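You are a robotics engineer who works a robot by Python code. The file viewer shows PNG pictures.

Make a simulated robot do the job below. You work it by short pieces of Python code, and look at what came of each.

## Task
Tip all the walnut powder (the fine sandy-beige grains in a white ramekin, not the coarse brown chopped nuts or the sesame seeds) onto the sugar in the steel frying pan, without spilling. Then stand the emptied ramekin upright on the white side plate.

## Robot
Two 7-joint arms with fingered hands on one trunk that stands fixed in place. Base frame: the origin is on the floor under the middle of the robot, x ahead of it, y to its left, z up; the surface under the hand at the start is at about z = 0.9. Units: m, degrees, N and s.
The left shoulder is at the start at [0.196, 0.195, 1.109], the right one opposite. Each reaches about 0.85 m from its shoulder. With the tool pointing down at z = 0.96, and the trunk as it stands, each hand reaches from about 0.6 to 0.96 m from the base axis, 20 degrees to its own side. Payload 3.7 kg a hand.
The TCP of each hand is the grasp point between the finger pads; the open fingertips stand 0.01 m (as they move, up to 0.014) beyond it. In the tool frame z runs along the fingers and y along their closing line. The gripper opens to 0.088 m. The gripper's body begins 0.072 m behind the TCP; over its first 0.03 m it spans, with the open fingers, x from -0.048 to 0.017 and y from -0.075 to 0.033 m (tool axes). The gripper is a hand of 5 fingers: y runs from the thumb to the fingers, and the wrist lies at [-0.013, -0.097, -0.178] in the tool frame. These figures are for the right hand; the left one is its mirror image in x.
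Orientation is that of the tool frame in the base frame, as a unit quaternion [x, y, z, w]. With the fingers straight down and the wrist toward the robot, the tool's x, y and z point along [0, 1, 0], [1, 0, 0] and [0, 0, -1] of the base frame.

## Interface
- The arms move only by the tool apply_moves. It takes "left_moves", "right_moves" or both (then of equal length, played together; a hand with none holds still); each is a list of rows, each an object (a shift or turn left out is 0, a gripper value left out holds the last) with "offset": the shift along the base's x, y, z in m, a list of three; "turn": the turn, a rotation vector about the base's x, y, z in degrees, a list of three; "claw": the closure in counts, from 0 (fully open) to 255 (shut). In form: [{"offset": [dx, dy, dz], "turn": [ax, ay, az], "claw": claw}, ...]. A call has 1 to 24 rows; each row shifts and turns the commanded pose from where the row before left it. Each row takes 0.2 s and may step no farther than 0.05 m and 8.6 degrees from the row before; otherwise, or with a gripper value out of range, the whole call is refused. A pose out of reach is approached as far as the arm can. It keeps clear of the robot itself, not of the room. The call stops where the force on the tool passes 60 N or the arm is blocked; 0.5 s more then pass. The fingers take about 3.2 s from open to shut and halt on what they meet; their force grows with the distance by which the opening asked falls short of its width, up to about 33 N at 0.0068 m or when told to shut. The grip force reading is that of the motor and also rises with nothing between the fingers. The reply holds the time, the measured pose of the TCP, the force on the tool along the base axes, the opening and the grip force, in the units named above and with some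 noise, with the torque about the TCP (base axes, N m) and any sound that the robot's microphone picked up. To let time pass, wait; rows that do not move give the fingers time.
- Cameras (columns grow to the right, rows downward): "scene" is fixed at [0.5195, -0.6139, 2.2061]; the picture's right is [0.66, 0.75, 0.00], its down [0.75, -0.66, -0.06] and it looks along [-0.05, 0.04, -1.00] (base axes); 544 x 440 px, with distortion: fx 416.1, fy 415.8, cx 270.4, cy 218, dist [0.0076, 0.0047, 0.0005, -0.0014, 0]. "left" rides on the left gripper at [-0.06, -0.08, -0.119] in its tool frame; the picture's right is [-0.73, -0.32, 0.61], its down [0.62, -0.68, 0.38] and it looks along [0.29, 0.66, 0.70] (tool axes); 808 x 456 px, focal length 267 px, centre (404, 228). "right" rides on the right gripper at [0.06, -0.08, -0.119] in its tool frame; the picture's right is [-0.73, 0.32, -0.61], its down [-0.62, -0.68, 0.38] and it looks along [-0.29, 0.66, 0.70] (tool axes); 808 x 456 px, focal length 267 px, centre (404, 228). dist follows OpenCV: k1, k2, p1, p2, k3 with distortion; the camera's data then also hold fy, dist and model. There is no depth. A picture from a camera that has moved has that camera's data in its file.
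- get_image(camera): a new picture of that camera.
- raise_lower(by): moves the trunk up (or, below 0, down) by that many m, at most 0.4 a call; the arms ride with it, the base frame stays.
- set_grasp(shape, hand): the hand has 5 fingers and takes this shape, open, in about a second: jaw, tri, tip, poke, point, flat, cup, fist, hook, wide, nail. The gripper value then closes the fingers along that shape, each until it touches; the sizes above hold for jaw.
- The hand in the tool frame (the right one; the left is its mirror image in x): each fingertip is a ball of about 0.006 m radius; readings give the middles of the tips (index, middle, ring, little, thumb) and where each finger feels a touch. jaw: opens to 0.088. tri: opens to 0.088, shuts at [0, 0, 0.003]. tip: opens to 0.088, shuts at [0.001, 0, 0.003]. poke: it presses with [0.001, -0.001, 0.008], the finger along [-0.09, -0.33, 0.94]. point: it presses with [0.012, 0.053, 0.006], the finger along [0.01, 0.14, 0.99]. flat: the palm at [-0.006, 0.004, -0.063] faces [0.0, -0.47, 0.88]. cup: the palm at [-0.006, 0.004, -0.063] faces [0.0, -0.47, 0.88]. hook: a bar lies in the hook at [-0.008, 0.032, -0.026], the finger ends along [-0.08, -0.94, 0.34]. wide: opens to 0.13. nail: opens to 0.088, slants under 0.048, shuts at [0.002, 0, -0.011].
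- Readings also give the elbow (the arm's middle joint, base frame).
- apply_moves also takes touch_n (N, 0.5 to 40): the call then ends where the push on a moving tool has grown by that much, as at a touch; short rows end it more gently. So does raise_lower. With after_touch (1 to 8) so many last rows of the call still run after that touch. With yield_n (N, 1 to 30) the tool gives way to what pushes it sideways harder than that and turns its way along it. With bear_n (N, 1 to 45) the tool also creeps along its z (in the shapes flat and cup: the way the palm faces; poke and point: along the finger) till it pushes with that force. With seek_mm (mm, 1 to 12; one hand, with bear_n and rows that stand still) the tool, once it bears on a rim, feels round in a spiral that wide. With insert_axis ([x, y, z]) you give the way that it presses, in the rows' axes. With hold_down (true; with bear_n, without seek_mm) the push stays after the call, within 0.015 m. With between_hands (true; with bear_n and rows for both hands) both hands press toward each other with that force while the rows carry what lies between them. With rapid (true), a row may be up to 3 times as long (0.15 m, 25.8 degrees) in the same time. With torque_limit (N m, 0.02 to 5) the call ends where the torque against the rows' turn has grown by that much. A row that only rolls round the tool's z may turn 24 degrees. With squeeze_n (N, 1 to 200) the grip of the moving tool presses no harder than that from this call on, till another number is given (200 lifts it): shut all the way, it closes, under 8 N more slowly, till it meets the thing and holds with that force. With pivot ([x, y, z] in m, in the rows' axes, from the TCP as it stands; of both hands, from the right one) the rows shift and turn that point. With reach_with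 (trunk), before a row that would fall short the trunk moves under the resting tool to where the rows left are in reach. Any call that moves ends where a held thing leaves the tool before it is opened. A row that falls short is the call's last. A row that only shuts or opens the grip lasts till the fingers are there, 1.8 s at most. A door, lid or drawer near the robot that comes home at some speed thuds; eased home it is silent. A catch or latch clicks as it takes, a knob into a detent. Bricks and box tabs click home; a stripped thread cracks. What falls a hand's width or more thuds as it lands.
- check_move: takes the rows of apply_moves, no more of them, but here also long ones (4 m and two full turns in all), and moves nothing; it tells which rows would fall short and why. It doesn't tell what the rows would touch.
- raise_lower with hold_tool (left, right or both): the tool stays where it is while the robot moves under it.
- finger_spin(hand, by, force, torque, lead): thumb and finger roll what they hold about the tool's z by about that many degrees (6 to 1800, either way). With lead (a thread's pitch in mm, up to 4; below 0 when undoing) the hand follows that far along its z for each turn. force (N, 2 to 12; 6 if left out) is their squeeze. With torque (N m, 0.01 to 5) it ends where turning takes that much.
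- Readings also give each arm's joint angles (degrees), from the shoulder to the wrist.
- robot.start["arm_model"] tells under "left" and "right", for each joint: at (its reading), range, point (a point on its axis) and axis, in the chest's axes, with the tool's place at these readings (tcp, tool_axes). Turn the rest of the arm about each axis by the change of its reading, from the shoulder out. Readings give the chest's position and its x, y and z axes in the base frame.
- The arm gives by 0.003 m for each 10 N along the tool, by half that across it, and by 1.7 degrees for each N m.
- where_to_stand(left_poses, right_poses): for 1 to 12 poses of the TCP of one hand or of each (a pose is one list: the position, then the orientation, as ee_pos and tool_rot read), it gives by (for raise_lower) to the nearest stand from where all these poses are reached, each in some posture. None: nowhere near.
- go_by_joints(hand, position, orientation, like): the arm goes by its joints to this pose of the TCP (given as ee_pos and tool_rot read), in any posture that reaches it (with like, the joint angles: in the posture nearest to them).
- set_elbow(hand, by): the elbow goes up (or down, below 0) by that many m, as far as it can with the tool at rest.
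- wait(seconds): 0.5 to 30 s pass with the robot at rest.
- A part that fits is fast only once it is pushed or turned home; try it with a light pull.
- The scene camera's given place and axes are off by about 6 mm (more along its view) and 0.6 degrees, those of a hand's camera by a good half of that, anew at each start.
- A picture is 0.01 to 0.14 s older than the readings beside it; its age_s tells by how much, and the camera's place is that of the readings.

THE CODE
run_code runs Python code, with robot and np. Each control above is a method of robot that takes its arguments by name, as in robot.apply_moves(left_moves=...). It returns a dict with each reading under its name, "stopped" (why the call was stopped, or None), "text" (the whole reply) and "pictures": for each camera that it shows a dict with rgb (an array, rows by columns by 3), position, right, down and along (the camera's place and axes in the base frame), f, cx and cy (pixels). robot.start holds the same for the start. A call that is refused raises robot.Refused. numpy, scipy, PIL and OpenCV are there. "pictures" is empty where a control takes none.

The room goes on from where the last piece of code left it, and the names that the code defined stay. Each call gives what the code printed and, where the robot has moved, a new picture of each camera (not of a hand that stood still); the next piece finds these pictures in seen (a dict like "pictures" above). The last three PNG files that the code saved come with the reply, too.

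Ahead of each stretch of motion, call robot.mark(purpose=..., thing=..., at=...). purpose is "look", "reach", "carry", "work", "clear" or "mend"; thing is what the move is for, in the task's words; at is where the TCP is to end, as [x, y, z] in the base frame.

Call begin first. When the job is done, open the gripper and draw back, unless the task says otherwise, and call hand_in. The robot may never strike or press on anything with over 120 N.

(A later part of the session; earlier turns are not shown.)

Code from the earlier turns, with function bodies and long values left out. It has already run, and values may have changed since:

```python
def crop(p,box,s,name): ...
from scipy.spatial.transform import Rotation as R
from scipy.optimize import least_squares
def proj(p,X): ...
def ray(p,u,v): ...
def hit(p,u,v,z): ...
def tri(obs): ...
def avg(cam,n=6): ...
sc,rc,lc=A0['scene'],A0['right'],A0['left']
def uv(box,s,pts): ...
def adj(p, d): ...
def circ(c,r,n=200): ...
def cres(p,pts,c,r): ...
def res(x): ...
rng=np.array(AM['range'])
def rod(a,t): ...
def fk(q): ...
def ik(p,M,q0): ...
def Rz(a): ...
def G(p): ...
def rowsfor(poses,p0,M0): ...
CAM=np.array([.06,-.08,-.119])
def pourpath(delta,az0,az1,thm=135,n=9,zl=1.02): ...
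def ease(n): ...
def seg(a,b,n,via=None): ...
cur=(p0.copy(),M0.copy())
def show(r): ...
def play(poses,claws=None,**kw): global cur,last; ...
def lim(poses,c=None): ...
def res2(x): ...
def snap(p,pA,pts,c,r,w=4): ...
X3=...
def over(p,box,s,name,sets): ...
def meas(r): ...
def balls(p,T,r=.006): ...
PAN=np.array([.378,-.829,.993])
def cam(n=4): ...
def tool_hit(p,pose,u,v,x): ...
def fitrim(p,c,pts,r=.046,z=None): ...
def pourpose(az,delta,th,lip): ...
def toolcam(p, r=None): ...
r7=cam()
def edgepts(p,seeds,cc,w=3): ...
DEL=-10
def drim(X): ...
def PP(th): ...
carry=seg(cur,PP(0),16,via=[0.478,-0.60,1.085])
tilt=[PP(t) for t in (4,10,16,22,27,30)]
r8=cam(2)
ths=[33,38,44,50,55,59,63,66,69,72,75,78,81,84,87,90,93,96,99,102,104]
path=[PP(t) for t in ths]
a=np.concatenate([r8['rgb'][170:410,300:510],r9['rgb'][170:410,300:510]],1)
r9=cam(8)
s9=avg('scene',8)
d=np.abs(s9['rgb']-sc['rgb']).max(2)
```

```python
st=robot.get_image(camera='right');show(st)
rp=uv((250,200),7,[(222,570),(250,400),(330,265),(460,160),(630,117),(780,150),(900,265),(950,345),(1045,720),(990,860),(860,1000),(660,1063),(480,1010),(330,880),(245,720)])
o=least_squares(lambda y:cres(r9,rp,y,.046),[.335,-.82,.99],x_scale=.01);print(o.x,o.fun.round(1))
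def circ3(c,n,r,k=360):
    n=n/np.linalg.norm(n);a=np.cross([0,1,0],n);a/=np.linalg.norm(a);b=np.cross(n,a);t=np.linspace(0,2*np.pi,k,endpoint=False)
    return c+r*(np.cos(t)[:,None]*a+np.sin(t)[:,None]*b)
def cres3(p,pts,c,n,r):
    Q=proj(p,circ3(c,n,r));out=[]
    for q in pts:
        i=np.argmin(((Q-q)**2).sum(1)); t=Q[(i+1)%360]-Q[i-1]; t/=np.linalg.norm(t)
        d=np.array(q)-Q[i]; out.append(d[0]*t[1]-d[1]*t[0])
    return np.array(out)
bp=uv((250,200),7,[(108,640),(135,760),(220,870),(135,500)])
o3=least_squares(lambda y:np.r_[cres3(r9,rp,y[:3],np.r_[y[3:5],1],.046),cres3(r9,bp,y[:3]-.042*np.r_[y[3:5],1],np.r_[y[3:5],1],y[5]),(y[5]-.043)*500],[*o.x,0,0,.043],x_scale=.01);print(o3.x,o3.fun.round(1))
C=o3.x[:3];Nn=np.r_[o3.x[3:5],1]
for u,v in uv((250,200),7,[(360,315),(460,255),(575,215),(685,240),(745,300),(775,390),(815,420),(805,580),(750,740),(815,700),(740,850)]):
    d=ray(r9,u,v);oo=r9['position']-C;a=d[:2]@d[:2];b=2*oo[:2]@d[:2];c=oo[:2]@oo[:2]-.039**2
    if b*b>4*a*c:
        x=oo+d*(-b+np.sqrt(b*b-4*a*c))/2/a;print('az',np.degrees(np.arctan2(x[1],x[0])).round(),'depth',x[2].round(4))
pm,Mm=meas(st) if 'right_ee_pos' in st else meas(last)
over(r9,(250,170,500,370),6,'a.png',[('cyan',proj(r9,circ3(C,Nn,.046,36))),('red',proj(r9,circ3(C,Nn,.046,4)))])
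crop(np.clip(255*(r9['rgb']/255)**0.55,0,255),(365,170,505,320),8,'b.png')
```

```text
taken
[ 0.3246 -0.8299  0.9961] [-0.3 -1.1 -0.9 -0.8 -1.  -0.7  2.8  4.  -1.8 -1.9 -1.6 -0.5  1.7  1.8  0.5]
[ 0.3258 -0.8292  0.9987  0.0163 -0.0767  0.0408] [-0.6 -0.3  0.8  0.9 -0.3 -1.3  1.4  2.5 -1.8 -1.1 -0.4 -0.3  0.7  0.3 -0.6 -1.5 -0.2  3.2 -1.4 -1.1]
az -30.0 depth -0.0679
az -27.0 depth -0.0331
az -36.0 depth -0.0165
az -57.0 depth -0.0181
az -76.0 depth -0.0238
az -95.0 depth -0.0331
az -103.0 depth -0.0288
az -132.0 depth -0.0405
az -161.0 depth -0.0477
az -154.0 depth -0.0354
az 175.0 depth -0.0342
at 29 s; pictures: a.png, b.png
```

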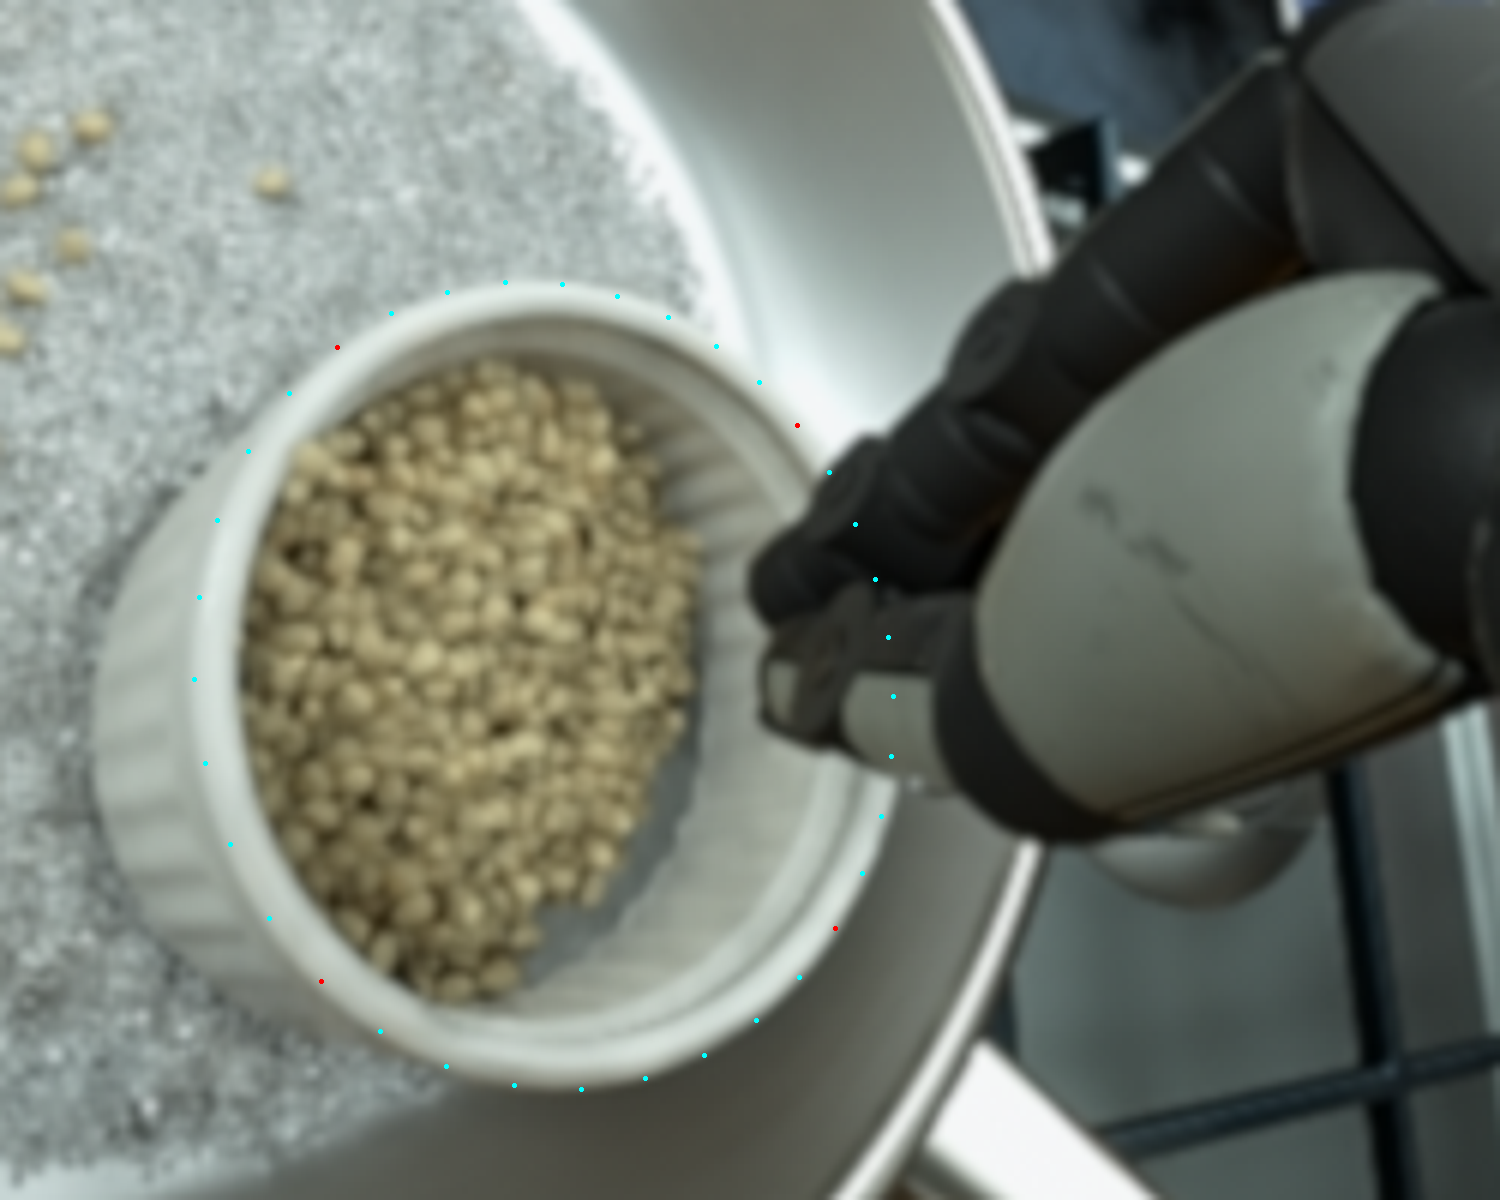

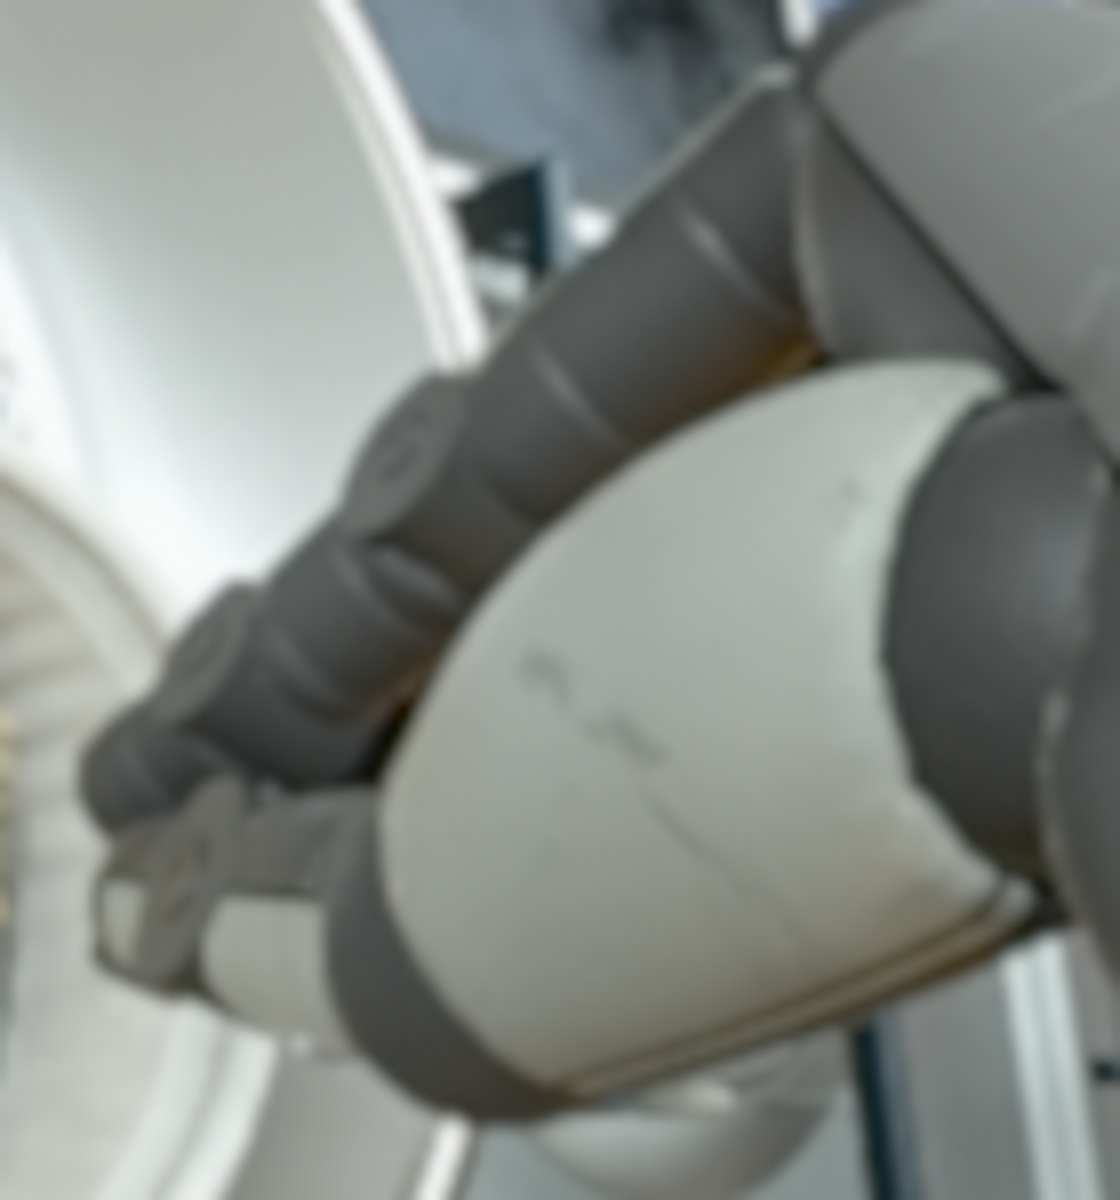

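```python
tc=toolcam(r9)
def th_(u,v,x):
    d=ray(tc,u,v);o=tc['position'];return (o+d*(x-o[0])/d[0]).round(4)
print('thumb IP',th_(388.2,277.6,.006),th_(388.2,277.6,.008),'idx tip',th_(381.5,267,.005),'DIP',th_(389,251.4,.012),'PIP',th_(414.5,225.8,.015),'MCP',th_(470,190,.018))
print('proj shut tips',proj(tc,np.array([[.005,.006,.003],[0,-.007,.003]])))
# pan profile from the two hand views + scene
prof=np.array([[0,.951],[.088,.951],[.097,.955],[.106,.966],[.115,.980],[.122,.993],[.127,.993]])
PF=np.concatenate([np.linspace(prof[i],prof[i+1],30) for i in range(len(prof)-1)])
def dpan(X): return np.hypot(np.linalg.norm((X-PAN)[:2])-PF[:,0],X[2]-PF[:,1]).min()
C=np.array([.3252,-.8295,.999])
for pit_ in (60,65,70,75,80):
  for ps in (-10,0,10,20):
    M=Rz(ps)@G(pit_);p=C+Rz(ps)@[.002,-.041,-.016];y=.018
    pts=[[-.036,y+.001,-.011],[-.037,y+.006,-.024],[-.039,y+.012,-.038],[-.04,.024,-.068],[-.023,y,0],[-.024,y+.007,-.016],[-.025,y+.015,-.034]]
    print(pit_,ps,np.array([dpan(p+M@np.array(x))-.0065 for x in pts]).round(3))
```

```text
thumb IP [ 0.006  -0.0092 -0.0093] [ 0.008  -0.0119 -0.0137] idx tip [0.005  0.0048 0.0081] DIP [ 0.012   0.0045 -0.0092] PIP [ 0.015   0.0094 -0.0324] MCP [ 0.018   0.0049 -0.0713]
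proj shut tips [[386.9788 263.0639]
 [385.175  285.8778]]
60 -10 [-0.006 -0.005 -0.002  0.025  0.003  0.001  0.   ]
60 0 [-0.002 -0.004 -0.003  0.024  0.007  0.006  0.002]
60 10 [ 0.002  0.001 -0.003  0.023  0.012  0.011  0.007]
60 20 [0.008 0.006 0.002 0.022 0.014 0.017 0.013]
65 -10 [-0.005 -0.006  0.002  0.03   0.004  0.002  0.004]
65 0 [-0.001 -0.002  0.001  0.029  0.008  0.007  0.006]
65 10 [0.004 0.003 0.002 0.028 0.013 0.012 0.01 ]
65 20 [0.009 0.008 0.006 0.028 0.016 0.018 0.016]
70 -10 [-0.003 -0.004  0.006  0.034  0.004  0.004  0.007]
70 0 [0.001 0.    0.006 0.034 0.009 0.009 0.009]
70 10 [0.005 0.005 0.007 0.034 0.014 0.014 0.013]
70 20 [0.011 0.011 0.01  0.034 0.018 0.02  0.019]
75 -10 [-0.002 -0.001  0.01   0.039  0.005  0.005  0.01 ]
75 0 [0.002 0.003 0.01  0.039 0.009 0.01  0.013]
75 10 [0.007 0.008 0.011 0.039 0.014 0.016 0.017]
75 20 [0.012 0.013 0.014 0.039 0.02  0.022 0.022]
80 -10 [0.    0.002 0.014 0.044 0.006 0.007 0.014]
80 0 [0.004 0.005 0.014 0.044 0.01  0.012 0.016]
80 10 [0.009 0.01  0.016 0.044 0.015 0.018 0.02 ]
80 20 [0.014 0.016 0.019 0.045 0.021 0.024 0.025]
at 29 s; pictures: none, as the robot has not moved
```

```python
pit=70;psi=8
GR=G(pit);MG=Rz(psi)@GR;OFF=np.array([.002,-.041,-.017])
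BODY=[(CAM+0.01*np.array([.29,-.66,-.70]),.022),(np.array([.035,-.08,-.135]),.015),(np.array([-.013,-.052,-.118]),.04),(np.array([-.013,-.097,-.178]),.042),(np.array([.008,.015,-.068]),.015),(np.array([.004,-.022,-.07]),.018)]
def dworld(X):
    r=np.linalg.norm((X-PAN)[:2]);d=dpan(X)
    if r<.122 and X[2]<np.interp(r,prof[:,0],prof[:,1]): d=-d
    return min(d,X[2]-(.975 if r<.05 else .955))
def clear(a): return min(dworld(a[0]+a[1]@x)-r for x,r in BODY)
qn=np.array(last['right_joint angles'])
gp=C+Rz(psi)@OFF
for delta in (-15,-30,-40):
  for back in (0.0,0.025):
    out=[]
    for th in (90,105,115,125,135):
        for z in np.arange(1.0,1.13,.002):
            lip=np.array([PAN[0]-back,PAN[1],z])
            if all(clear(pourpose(0,delta,th,lip+[0,0,dz]))>0.014 for dz in (0,.01,.02,.04)):break
        out.append(z)
    print(delta,back,np.round(out,3))
  for az0,az1 in [(delta+5,25),(delta+5,40),(delta+5,55)]:
    pp=[]
    for th in np.linspace(0,135,10):
        az=az0+(az1-az0)*th/135
        lip=PAN+[0,0.005,0]; lip[2]=np.interp(th,[0,60,95,135],[1.02,1.008,1.015,1.06])
        pp.append(pourpose(az,delta,th,lip))
    q=qn;Q=[];E=[];W=[]
    for a in pp:
        q,e=ik(*a,q);Q.append(q);E.append(e);W.append(fk(q)[2])
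    Q=np.array(Q);W=np.array(W)
    marg=np.minimum(Q-rng[:,0],rng[:,1]-Q).min(0)
    t=robot.check_move(right_moves=rowsfor([(gp,MG)]+pp,*cur))['text'].split('\n')[0]
    print('  ',delta,az0,az1,'err',round(max(E),2),'marg',marg.round(),'travel',np.abs(np.diff(Q,axis=0)).sum(0).round(),'wr',W[-1,5].round(2))
    print('     ',t[:200])
```

```text
-15 0.0 [1.    1.022 1.044 1.066 1.088]
-15 0.025 [1.    1.022 1.044 1.066 1.082]
   -15 -10 25 err 0.38 marg [ 45.  33.  69.   9.  85.  26. 130.] travel [ 84.  57.  44.  81. 102.  45.  64.] wr [ 0.54 -0.71  1.05]
      every row is in reach
   -15 -10 40 err 0.0 marg [ 53.  33.  69.  30.  85.  26. 130.] travel [63. 44. 52. 65. 91. 31. 58.] wr [ 0.5  -0.67  1.05]
      every row is in reach
   -15 -10 55 err 0.0 marg [ 53.  33.  69.  34.  85.  30. 130.] travel [58. 44. 55. 73. 88. 31. 60.] wr [ 0.46 -0.64  1.05]
      every row is in reach
-30 0.0 [1.    1.008 1.03  1.054 1.078]
-30 0.025 [1.    1.01  1.034 1.056 1.078]
   -30 -25 25 err 7.54 marg [ 33.  32.  69.   9.  86.  27. 126.] travel [ 74.  54.  46.  57. 104.  38.  75.] wr [ 0.55 -0.73  1.05]
      right hand would fall short: row 5, 6, 7, 8, 9, 10, 11 (row 5: the arm is stretched; short by 0.003 m and 7.0 degrees; another posture of the arm reaches the last pose; with reach_with the robot looks
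   -30 -25 40 err 4.32 marg [ 33.  32.  69.   9.  85.  24. 126.] travel [ 93.  67.  44. 102.  89.  43.  77.] wr [ 0.52 -0.69  1.05]
      right hand would fall short: row 5, 6, 7, 8, 9 (row 5: the arm is stretched; short by 0.004 m and 7.0 degrees; another posture of the arm reaches the last pose; with reach_with the robot looks for a p
   -30 -25 55 err 2.82 marg [ 33.  32.  69.   9.  85.  26. 126.] travel [ 96.  73.  49. 121. 100.  45.  83.] wr [ 0.48 -0.65  1.05]
      right hand would fall short: row 5, 6, 7 (row 5: the arm is stretched; short by 0.005 m and 7.0 degrees; another posture of the arm reaches the last pose; with reach_with the robot looks for a place f
-40 0.0 [1.    1.    1.022 1.046 1.072]
-40 0.025 [1.    1.002 1.026 1.05  1.072]
   -40 -35 25 err 12.37 marg [ 32.  31.  68.   9.  84.  23. 124.] travel [ 74.  55.  45.  59. 103.  41.  85.] wr [ 0.55 -0.73  1.05]
      right hand would fall short: row 5, 6, 7, 8, 9, 10, 11 (row 5: the arm is stretched; short by 0.005 m and 13.0 degrees; the last pose is in reach with the trunk moved by -0.05 m; with reach_with the r
   -40 -35 40 err 9.17 marg [ 31.  31.  68.   9.  83.  22. 124.] travel [89. 68. 37. 97. 93. 45. 88.] wr [ 0.53 -0.7   1.05]
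      right hand would fall short: row 5, 6, 7, 8, 9, 10, 11 (row 5: the arm is stretched; short by 0.006 m and 16.0 degrees; another posture of the arm reaches the last pose; with reach_with the robot look
   -40 -35 55 err 7.18 marg [ 29.  31.  68.   9.  83.  24. 124.] travel [ 97.  76.  35. 119.  92.  44.  94.] wr [ 0.49 -0.66  1.05]
      right hand would fall short: row 5, 6, 7, 8, 9 (row 5: the arm is stretched; short by 0.008 m and 17.0 degrees; another posture of the arm reaches the last pose; with reach_with the robot looks for a
at 29 s; pictures: scene, right
```

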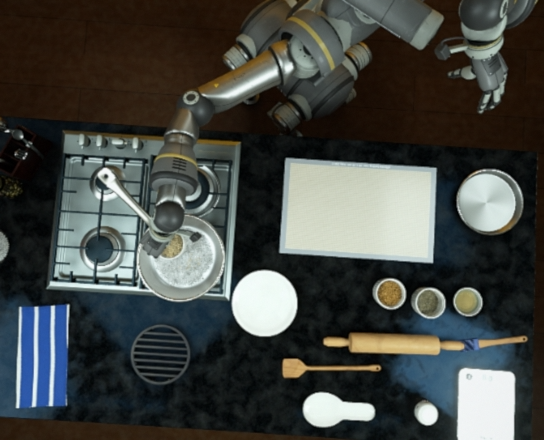

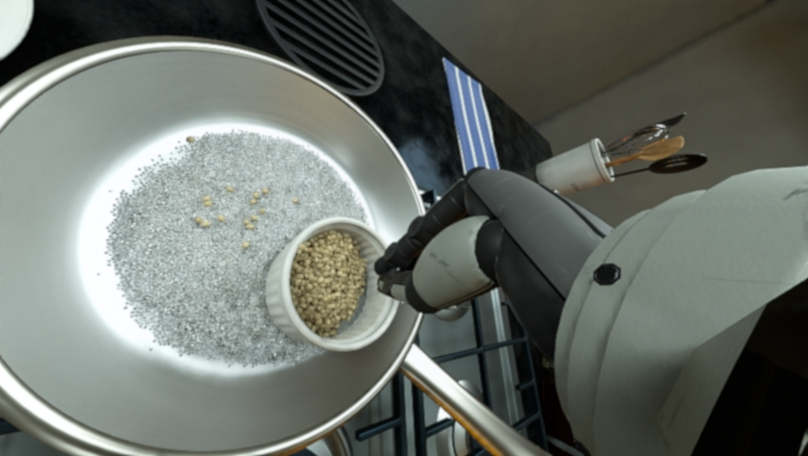

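```python
pit=67;psi=9
GR=G(pit);MG=Rz(psi)@GR;OFF=np.array([.003,-.041,-.018])
gp=C+Rz(psi)@OFF
pre=(gp+[0,0,0.04]+Rz(psi)@[-0.002,0.001,0],MG)
path=seg(cur,pre,8,via=[0.332,-0.862,1.043]);print(lim(path))
robot.mark(purpose='mend',thing='white ramekin that slipped into the pan',at=[float(v) for v in gp])
play(path,claws=[200]*8)
ra=cam(2)
pm,Mm=meas(last);tips=pm+np.array(last['right_fingertips'])@Mm.T
print((tips-C)@Rz(psi))
over(ra,(250,130,530,420),4,'a.png',[('cyan',proj(ra,circ([.3246,-.8299,.9961],.046,60))),('yellow',proj(ra,circ3(o3.x[:3],Nn,.046,60))),('lime',balls(ra,tips)),('red',proj(ra,circ(PAN,.125,90)))])
sa=adj(avg('scene',2),X3[:6])
over(sa,(120,195,240,310),8,'b.png',[('cyan',proj(sa,circ(C,.046,30))),('lime',proj(sa,tips))])
```

```text
(np.float64(0.008564737698547159), np.float64(4.863211134548504))
time_s: 31.0
right_ee_pos: [0.3323, -0.8698, 1.0207]
right_tool_rot: [0.977, 0.076, 0.198, -0.016]
right_ft_force: [-0.5, -1.0, -0.2]
right_wrist_torque: [-0.01, -0.02, 0.0]
right_opening: 0.0271
right_finger_force: 0.1
right_shape: wide
right_fingertips: [[0.005, 0.0202, 0.0043], [-0.0094, 0.0202, 0.0026], [-0.023, 0.0205, -0.0003], [-0.035, 0.022, -0.0103], [-0.0002, -0.021, 0.0025]]
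right_joint angles: [123.4, 110.7, -74.8, 54.2, 81.2, -61.8, 30.2]
right_elbow: [0.1063, -0.519, 1.1106]
right joints allow a turn about the tool's z of: [50.0, -40.0]
trunk travel left (down, up): [-0.134, 0.282]
chest position: [0.1793, -0.0005, 1.1176]
[[ 0.007  -0.0611  0.0197]
 [-0.007  -0.0611  0.0156]
 [-0.0206 -0.0614  0.013 ]
 [-0.0356 -0.0629  0.0175]
 [ 0.0015 -0.0199  0.0193]]
at 32 s; pictures: scene, right, a.png, b.png
```

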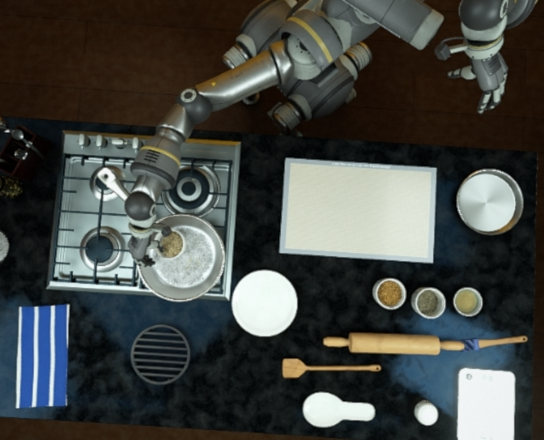

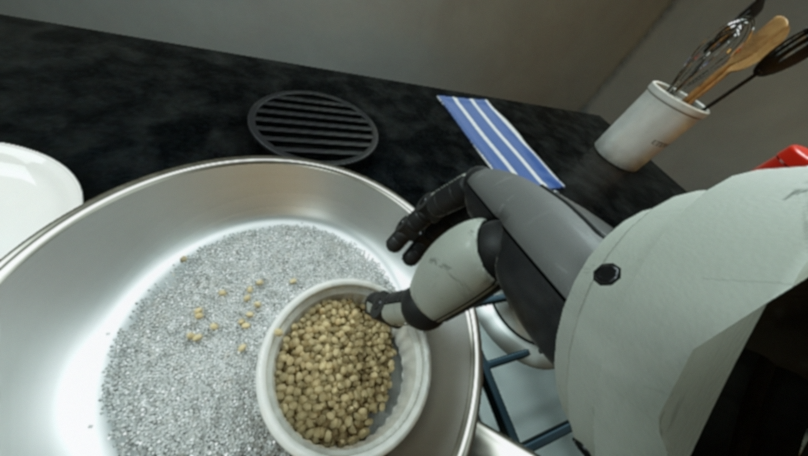

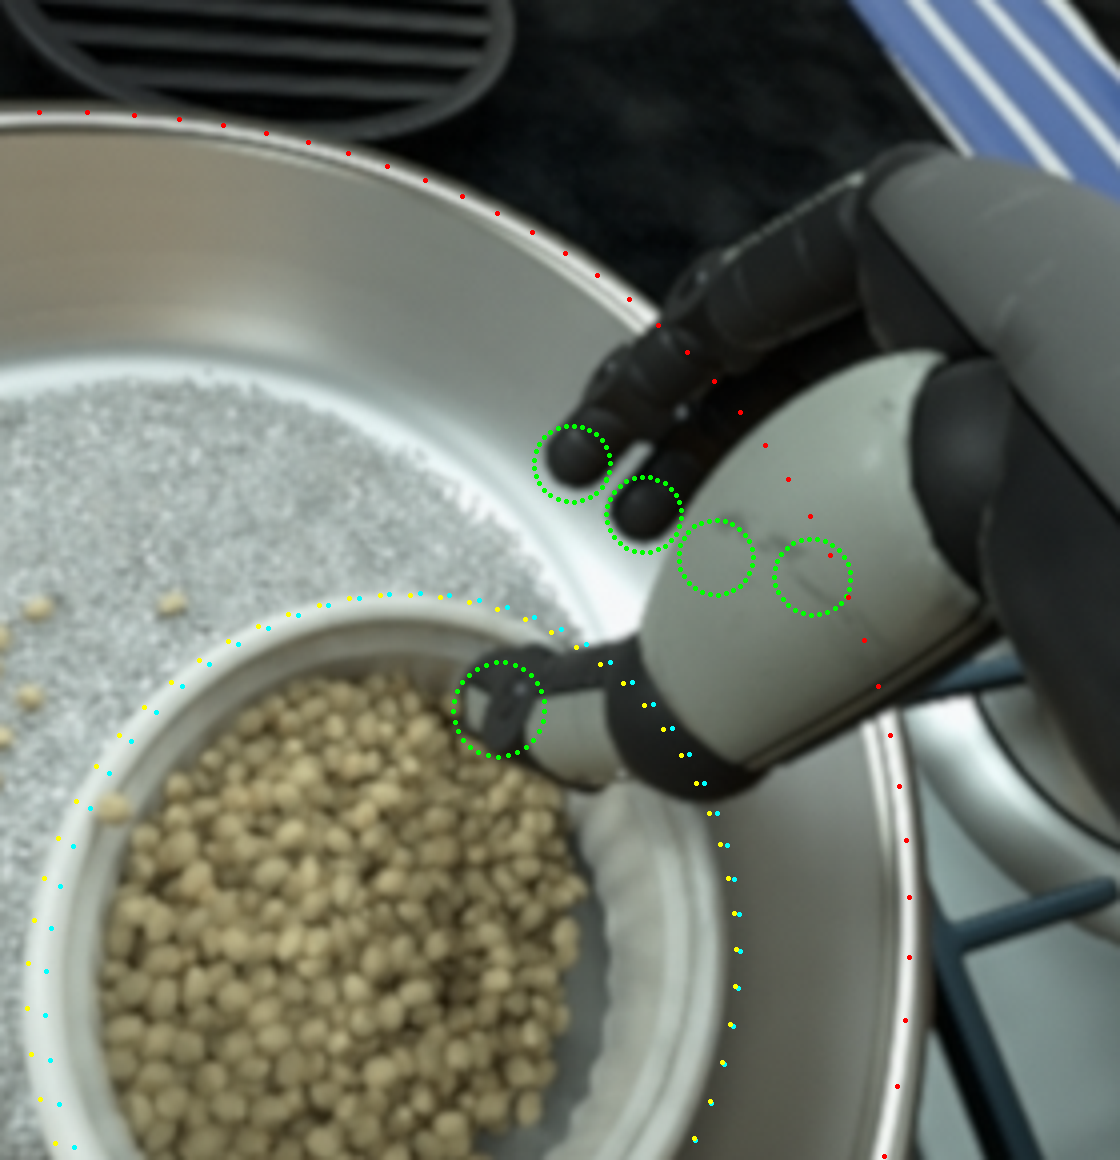

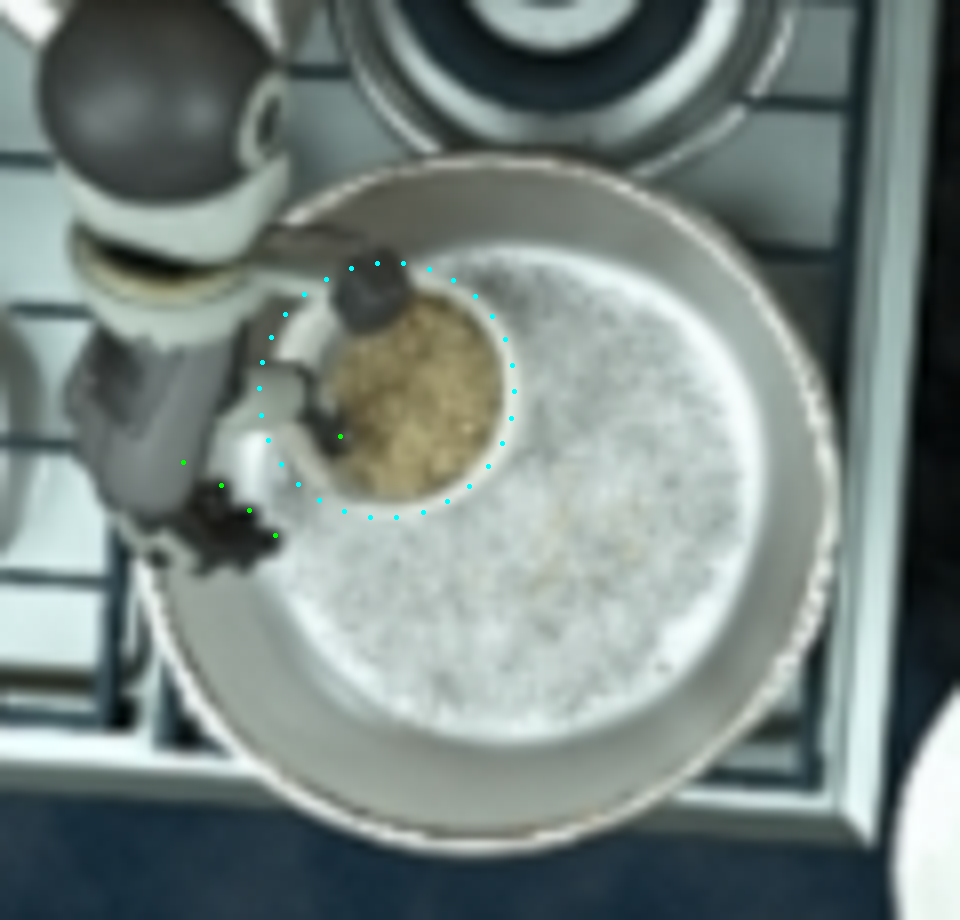

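```python
rpa=uv((250,130),4,[(24,1000),(45,870),(100,757),(200,660),(300,612),(400,595),(490,613),(722,880),(727,960),(715,1070),(690,1150),(48,1140)])
o4=least_squares(lambda y:np.r_[cres3(r9,rp,y[:3],np.r_[y[3:5],1],y[5]),cres3(ra,rpa,y[:3],np.r_[y[3:5],1],y[5]),(y[5]-.0458)*3000],[*o3.x[:5],.046],x_scale=.01,loss='soft_l1');print(o4.x,o4.fun.round(1))
print('DIP',th_(250+605/4,130+375/4,.011),'PIP',th_(250+695/4,130+285/4,.014))
C=np.array([o4.x[0],o4.x[1],o4.x[2]+.002])
for pit_,ps,dep in [(67,9,.018),(70,12,.018),(72,15,.018),(70,18,.017)]:
    M=Rz(ps)@G(pit_);p=C+Rz(ps)@[.003,-.039,-dep];y=.017
    pts=[[-.035,y+.002,-.011],[-.036,y+.010,-.022],[-.038,y+.016,-.036],[-.04,.024,-.068],[-.023,y,0],[-.024,y+.011,-.014],[-.025,y+.021,-.033]]
    print(pit_,ps,np.array([dpan(p+M@np.array(x))-.0065 for x in pts]).round(3))
```

```text
[ 0.3261 -0.8285  0.9995  0.024  -0.09    0.0457] [-0.6 -0.2  0.8  0.7 -0.9 -2.1  0.6  1.7 -1.9 -1.  -0.1 -0.1  0.6  0.2 -0.6  0.4  0.4 -0.1  0.  -0.1 -0.8  0.3  0.7  1.4  0.6 -0.9  0.  -0.3]
DIP [ 0.011   0.0304 -0.005 ] PIP [ 0.014   0.0331 -0.0284]
67 9 [0.008 0.005 0.004 0.031 0.016 0.014 0.011]
70 12 [0.01  0.008 0.008 0.034 0.018 0.016 0.015]
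72 15 [0.012 0.011 0.011 0.037 0.019 0.019 0.017]
70 18 [0.014 0.012 0.011 0.036 0.019 0.02  0.019]
at 32 s; pictures: none, as the robot has not moved
```

```python
Nn=np.r_[o4.x[3:5],1];Nn/=np.linalg.norm(Nn)
RT=R.from_rotvec(np.cross([0,0,1],Nn)).as_matrix()
pit=68;psi=11
GR=G(pit);MG=RT@Rz(psi)@GR;OFF=np.array([.003,-.0405,-.018])
gp=C+RT@Rz(psi)@OFF
y=.018;pts=[[-.035,y+.002,-.011],[-.036,y+.010,-.022],[-.038,y+.015,-.036],[-.023,y,0],[-.024,y+.011,-.012]]
print(gp,np.array([dpan(gp+MG@np.array(x))-.0065 for x in pts]).round(3))
path=seg(cur,(gp,MG),8)
robot.mark(purpose='mend',thing='white ramekin that slipped into the pan',at=[float(v) for v in gp])
play(path,claws=[200,200,200,200,208,208,214,214],touch_n=3)
rb=cam(1)
pm,Mm=meas(last);tips=pm+np.array(last['right_fingertips'])@Mm.T
print((tips-C)@RT@Rz(psi))
over(rb,(210,150,500,420),4,'a.png',[('yellow',proj(rb,circ3(o4.x[:3],Nn,.0457,60))),('lime',balls(rb,tips))])
```

```text
[ 0.3363 -0.8659  0.9799] [0.006 0.003 0.001 0.012 0.011]
time_s: 34.2
right_ee_pos: [0.3365, -0.8676, 0.9892]
right_tool_rot: [0.978, 0.085, 0.185, -0.052]
right_ft_force: [0.9, 1.6, 0.4]
right_wrist_torque: [-0.04, 0.01, -0.06]
right_opening: 0.0191
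right_finger_force: 0.0
right_shape: wide
right_fingertips: [[0.0052, 0.0163, 0.0043], [-0.0091, 0.0156, 0.0026], [-0.0229, 0.0171, 0.0], [-0.0353, 0.0182, -0.0099], [-0.0001, -0.0177, 0.0031]]
right_touch: [-, -, -, [-0.044, 0.0273, -0.0312], -]
right_joint angles: [124.5, 108.7, -79.7, 49.6, 85.9, -62.1, 26.2]
right_elbow: [0.1168, -0.5193, 1.1082]
right joints allow a turn about the tool's z of: [50.0, -40.0]
trunk travel left (down, up): [-0.134, 0.282]
chest position: [0.1795, -0.0002, 1.1175]
stopped in row 8 (right hand): the force on the tool changed by as much as was asked; the commanded pose now lies on the row's line, as far along as the tool got
[[ 0.0092 -0.0577 -0.0102]
 [-0.0047 -0.057  -0.014 ]
 [-0.0185 -0.0585 -0.0168]
 [-0.0337 -0.0594 -0.0123]
 [ 0.004  -0.0237 -0.0118]]
at 34 s; pictures: scene, right, a.png
```

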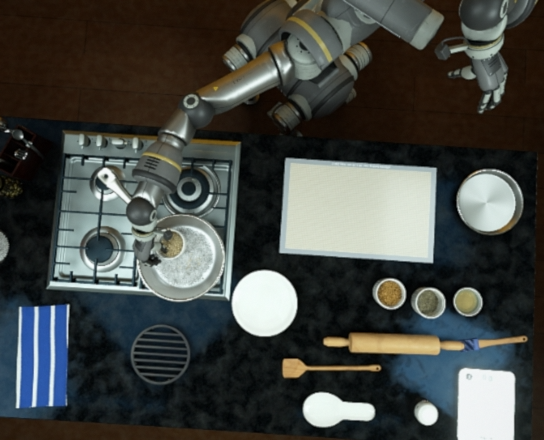

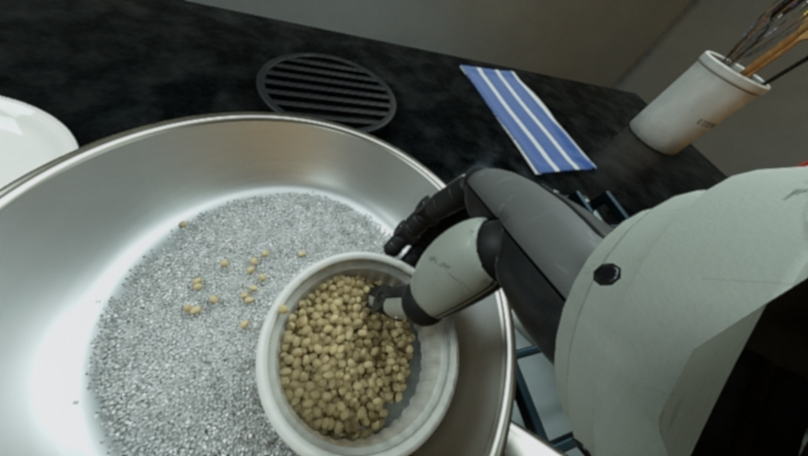

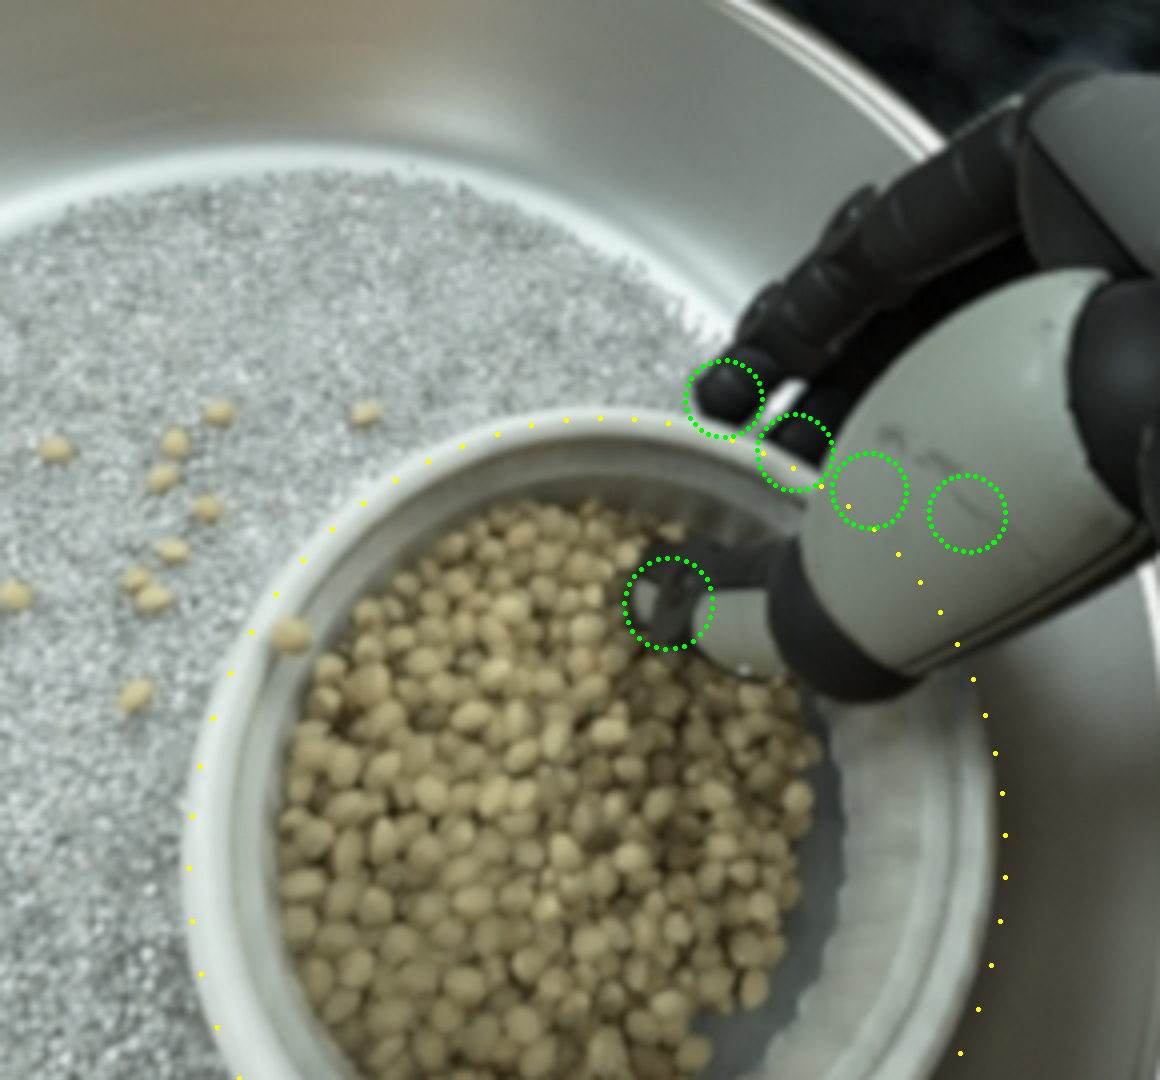

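```python
rpb=uv((210,150),4,[(182,860),(200,730),(250,620),(340,515),(460,440),(600,407),(680,415),(985,740),(999,850),(985,980),(950,1065),(205,1000)])
o5=least_squares(lambda y:np.r_[cres3(rb,rpb,y[:3],np.r_[y[3:5],1],.0457),(y[3:5]-o4.x[3:5])*20],o4.x[:5],x_scale=.01);print(o5.x,o5.fun.round(1))
K=np.array([-.044,.0273,-.0312]);kw=pm+Mm@K;print(kw,np.linalg.norm((kw-PAN)[:2]),cur[0])
for pit_,ps,dep,fr in [(68,25,.018,1),(72,22,.018,1),(72,22,.018,.3),(70,25,.018,.3),(74,18,.018,.3),(72,26,.018,.3)]:
    RT2=R.from_rotvec(fr*np.cross([0,0,1],Nn)).as_matrix()
    M=RT2@Rz(ps)@G(pit_);p=C+RT@Rz(ps)@[.003,-.0405,-dep];kw=p+M@K
    print(pit_,ps,fr,p,np.linalg.norm((kw-PAN)[:2]).round(4),kw[2].round(4),robot.check_move(right_moves=rowsfor([(p,M),(p+[0,0,.03],M)],*cur))['text'].split('\n')[0])
over(rb,(0,0,808,456),2,'c.png',[('red',proj(rb,circ(PAN,.125,90))),('lime',proj(rb,circ([*PAN[:2],.949],.085,60))),('cyan',proj(rb,pm+Mm@K))])
```

```text
[ 0.3263 -0.8283  1.0004 -0.0161 -0.0799] [-0.4 -0.6  0.   0.8  0.7 -0.7 -0.8  0.9  0.5 -0.7 -0.2  0.5 -0.8  0.2]
[ 0.2902 -0.905   0.9999] 0.11610863324295446 [ 0.3365 -0.8676  0.9892]
68 25 1 [ 0.3455 -0.8622  0.98  ] 0.106 0.989 every row is in reach
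72 22 1 [ 0.3436 -0.8632  0.9799] 0.1074 0.9928 every row is in reach
72 22 0.3 [ 0.3436 -0.8632  0.9799] 0.1069 0.9951 every row is in reach
70 25 0.3 [ 0.3455 -0.8622  0.98  ] 0.1052 0.9932 every row is in reach
74 18 0.3 [ 0.341  -0.8643  0.9799] 0.1091 0.9969 every row is in reach
72 26 0.3 [ 0.3461 -0.8618  0.98  ] 0.1041 0.995 every row is in reach
at 39 s; pictures: scene, c.png
```

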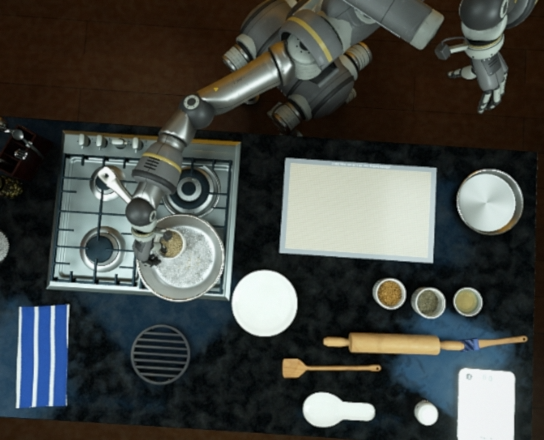

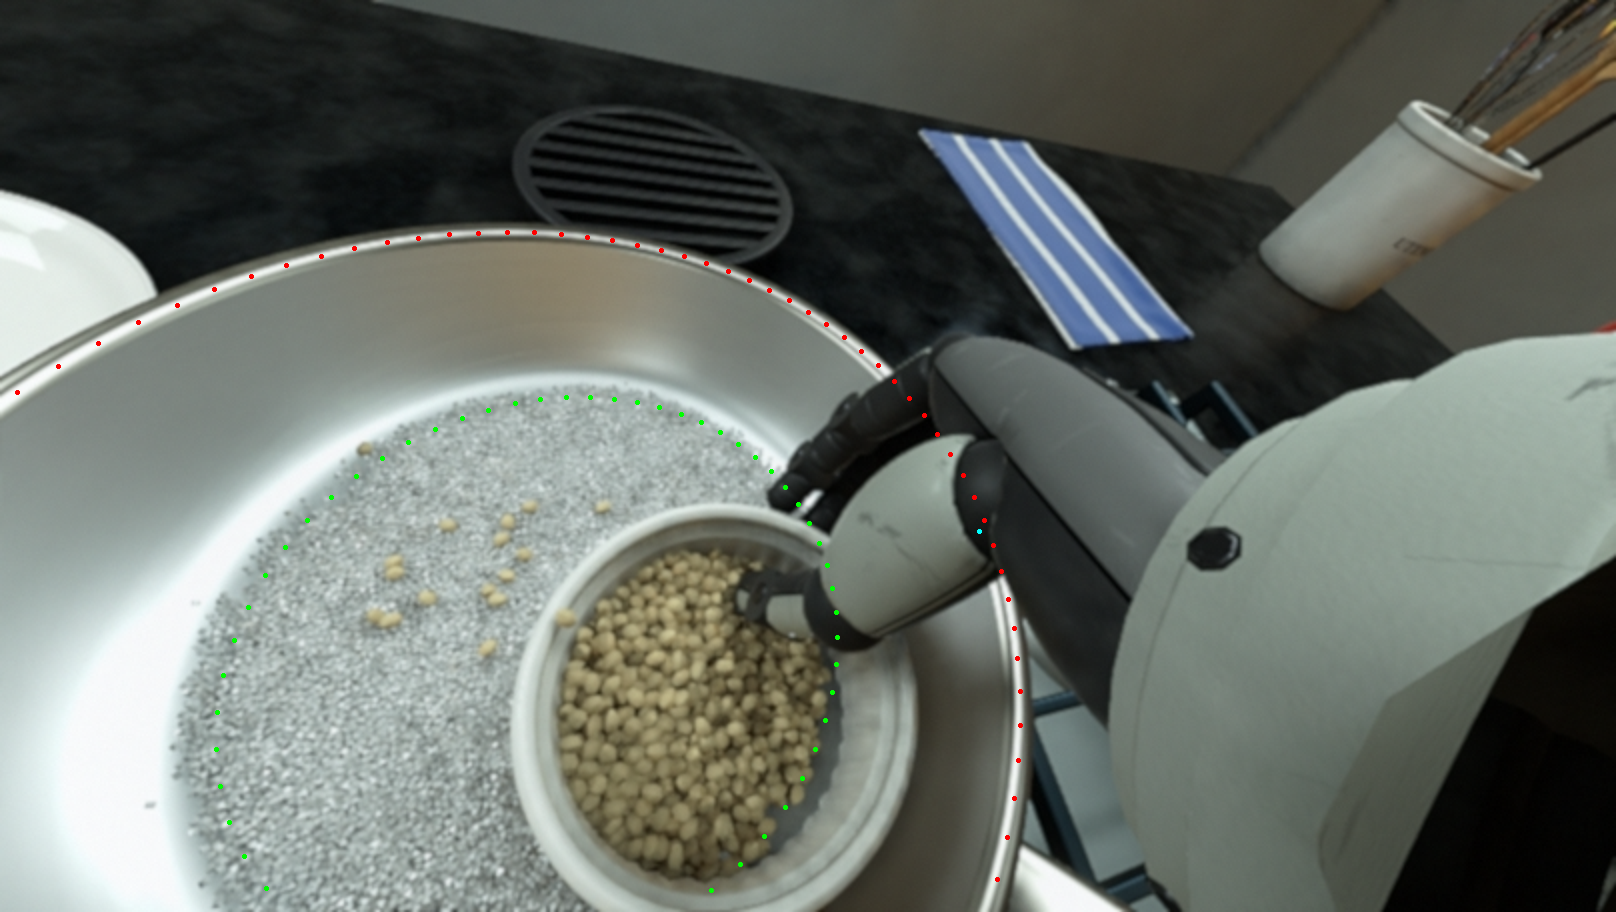

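```python
pit=70;psi=21
Nn=np.array([0.005,-0.083,1]);Nn/=np.linalg.norm(Nn)
RT=R.from_rotvec(np.cross([0,0,1],Nn)).as_matrix()
RT2=R.from_rotvec(0.6*np.cross([0,0,1],Nn)).as_matrix()
MG=RT2@Rz(psi)@G(pit);gp=C+RT@Rz(psi)@OFF
robot.mark(purpose='mend',thing='white ramekin that slipped into the pan',at=[float(v) for v in gp])
play(seg(cur,(gp,MG),5,via=gp+[0,0,.008]),touch_n=4)
if not last['stopped']:
    play([(gp,MG)]*3,claws=[255,None,None],squeeze_n=26)
rb=cam(1)
pm,Mm=meas(last);tips=pm+np.array(last['right_fingertips'])@Mm.T
print((tips-C)@RT@Rz(psi))
print([None if t is None else ((pm+Mm@np.array(t)-C)@RT@Rz(psi)).round(4) for t in last.get('right_touch',[])])
over(rb,(210,150,500,440),4,'a.png',[('yellow',proj(rb,circ3(o5.x[:3],Nn,.0457,60))),('lime',balls(rb,tips))])
```

```text
time_s: 40.1
right_ee_pos: [0.3424, -0.8624, 0.9803]
right_tool_rot: [0.967, 0.174, 0.172, -0.063]
right_ft_force: [-0.7, 0.7, -0.1]
right_wrist_torque: [0.0, 0.01, 0.01]
right_opening: 0.02
right_finger_force: 0.1
right_shape: wide
right_fingertips: [[0.0053, 0.0155, 0.0025], [-0.0091, 0.0156, 0.0026], [-0.0229, 0.0171, 0.0], [-0.0352, 0.019, -0.011], [-0.0001, -0.0177, 0.0031]]
right_joint angles: [127.2, 106.0, -81.1, 43.3, 92.2, -63.8, 10.2]
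right_elbow: [0.1377, -0.5222, 1.1039]
right joints allow a turn about the tool's z of: [60.0, -20.0]
trunk travel left (down, up): [-0.134, 0.282]
chest position: [0.1793, -0.0003, 1.1176]
time_s: 42.0
right_ee_pos: [0.3425, -0.8625, 0.9799]
right_tool_rot: [0.967, 0.174, 0.172, -0.063]
right_ft_force: [-1.1, 0.1, 0.1]
right_mean force: [-0.31, -0.13, 0.29]
right_wrist_torque: [-0.02, -0.04, 0.02]
right_opening: 0.0003
right_finger_force: 25.9
right_shape: wide
right_fingertips: [[0.0062, 0.0066, 0.0038], [-0.0073, 0.0053, 0.0044], [-0.0228, -0.0005, 0.0001], [-0.037, 0.0001, -0.0109], [0.0018, -0.0048, 0.0028]]
right_touch: [[0.0051, 0.0029, 0.0035], [-0.0077, 0.0019, 0.0039], [-0.0202, -0.0034, 0.0012], -, [-0.0005, -0.0025, 0.0037]]
right_joint angles: [127.2, 106.0, -81.2, 43.3, 92.2, -63.7, 10.2]
right_elbow: [0.1377, -0.5222, 1.1039]
right joints allow a turn about the tool's z of: [60.0, -20.0]
trunk travel left (down, up): [-0.134, 0.282]
chest position: [0.1794, -0.0005, 1.1175]
[[ 0.0097 -0.0458 -0.0201]
 [-0.0028 -0.0446 -0.0252]
 [-0.0189 -0.0388 -0.0263]
 [-0.0359 -0.0393 -0.0207]
 [ 0.0052 -0.0344 -0.0208]]
[array([ 0.0086, -0.0421, -0.0202]), array([-0.0033, -0.0412, -0.0249]), array([-0.016 , -0.0359, -0.0266]), None, array([ 0.0034, -0.0367, -0.0224])]
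at 42 s; pictures: scene, right, a.png
```

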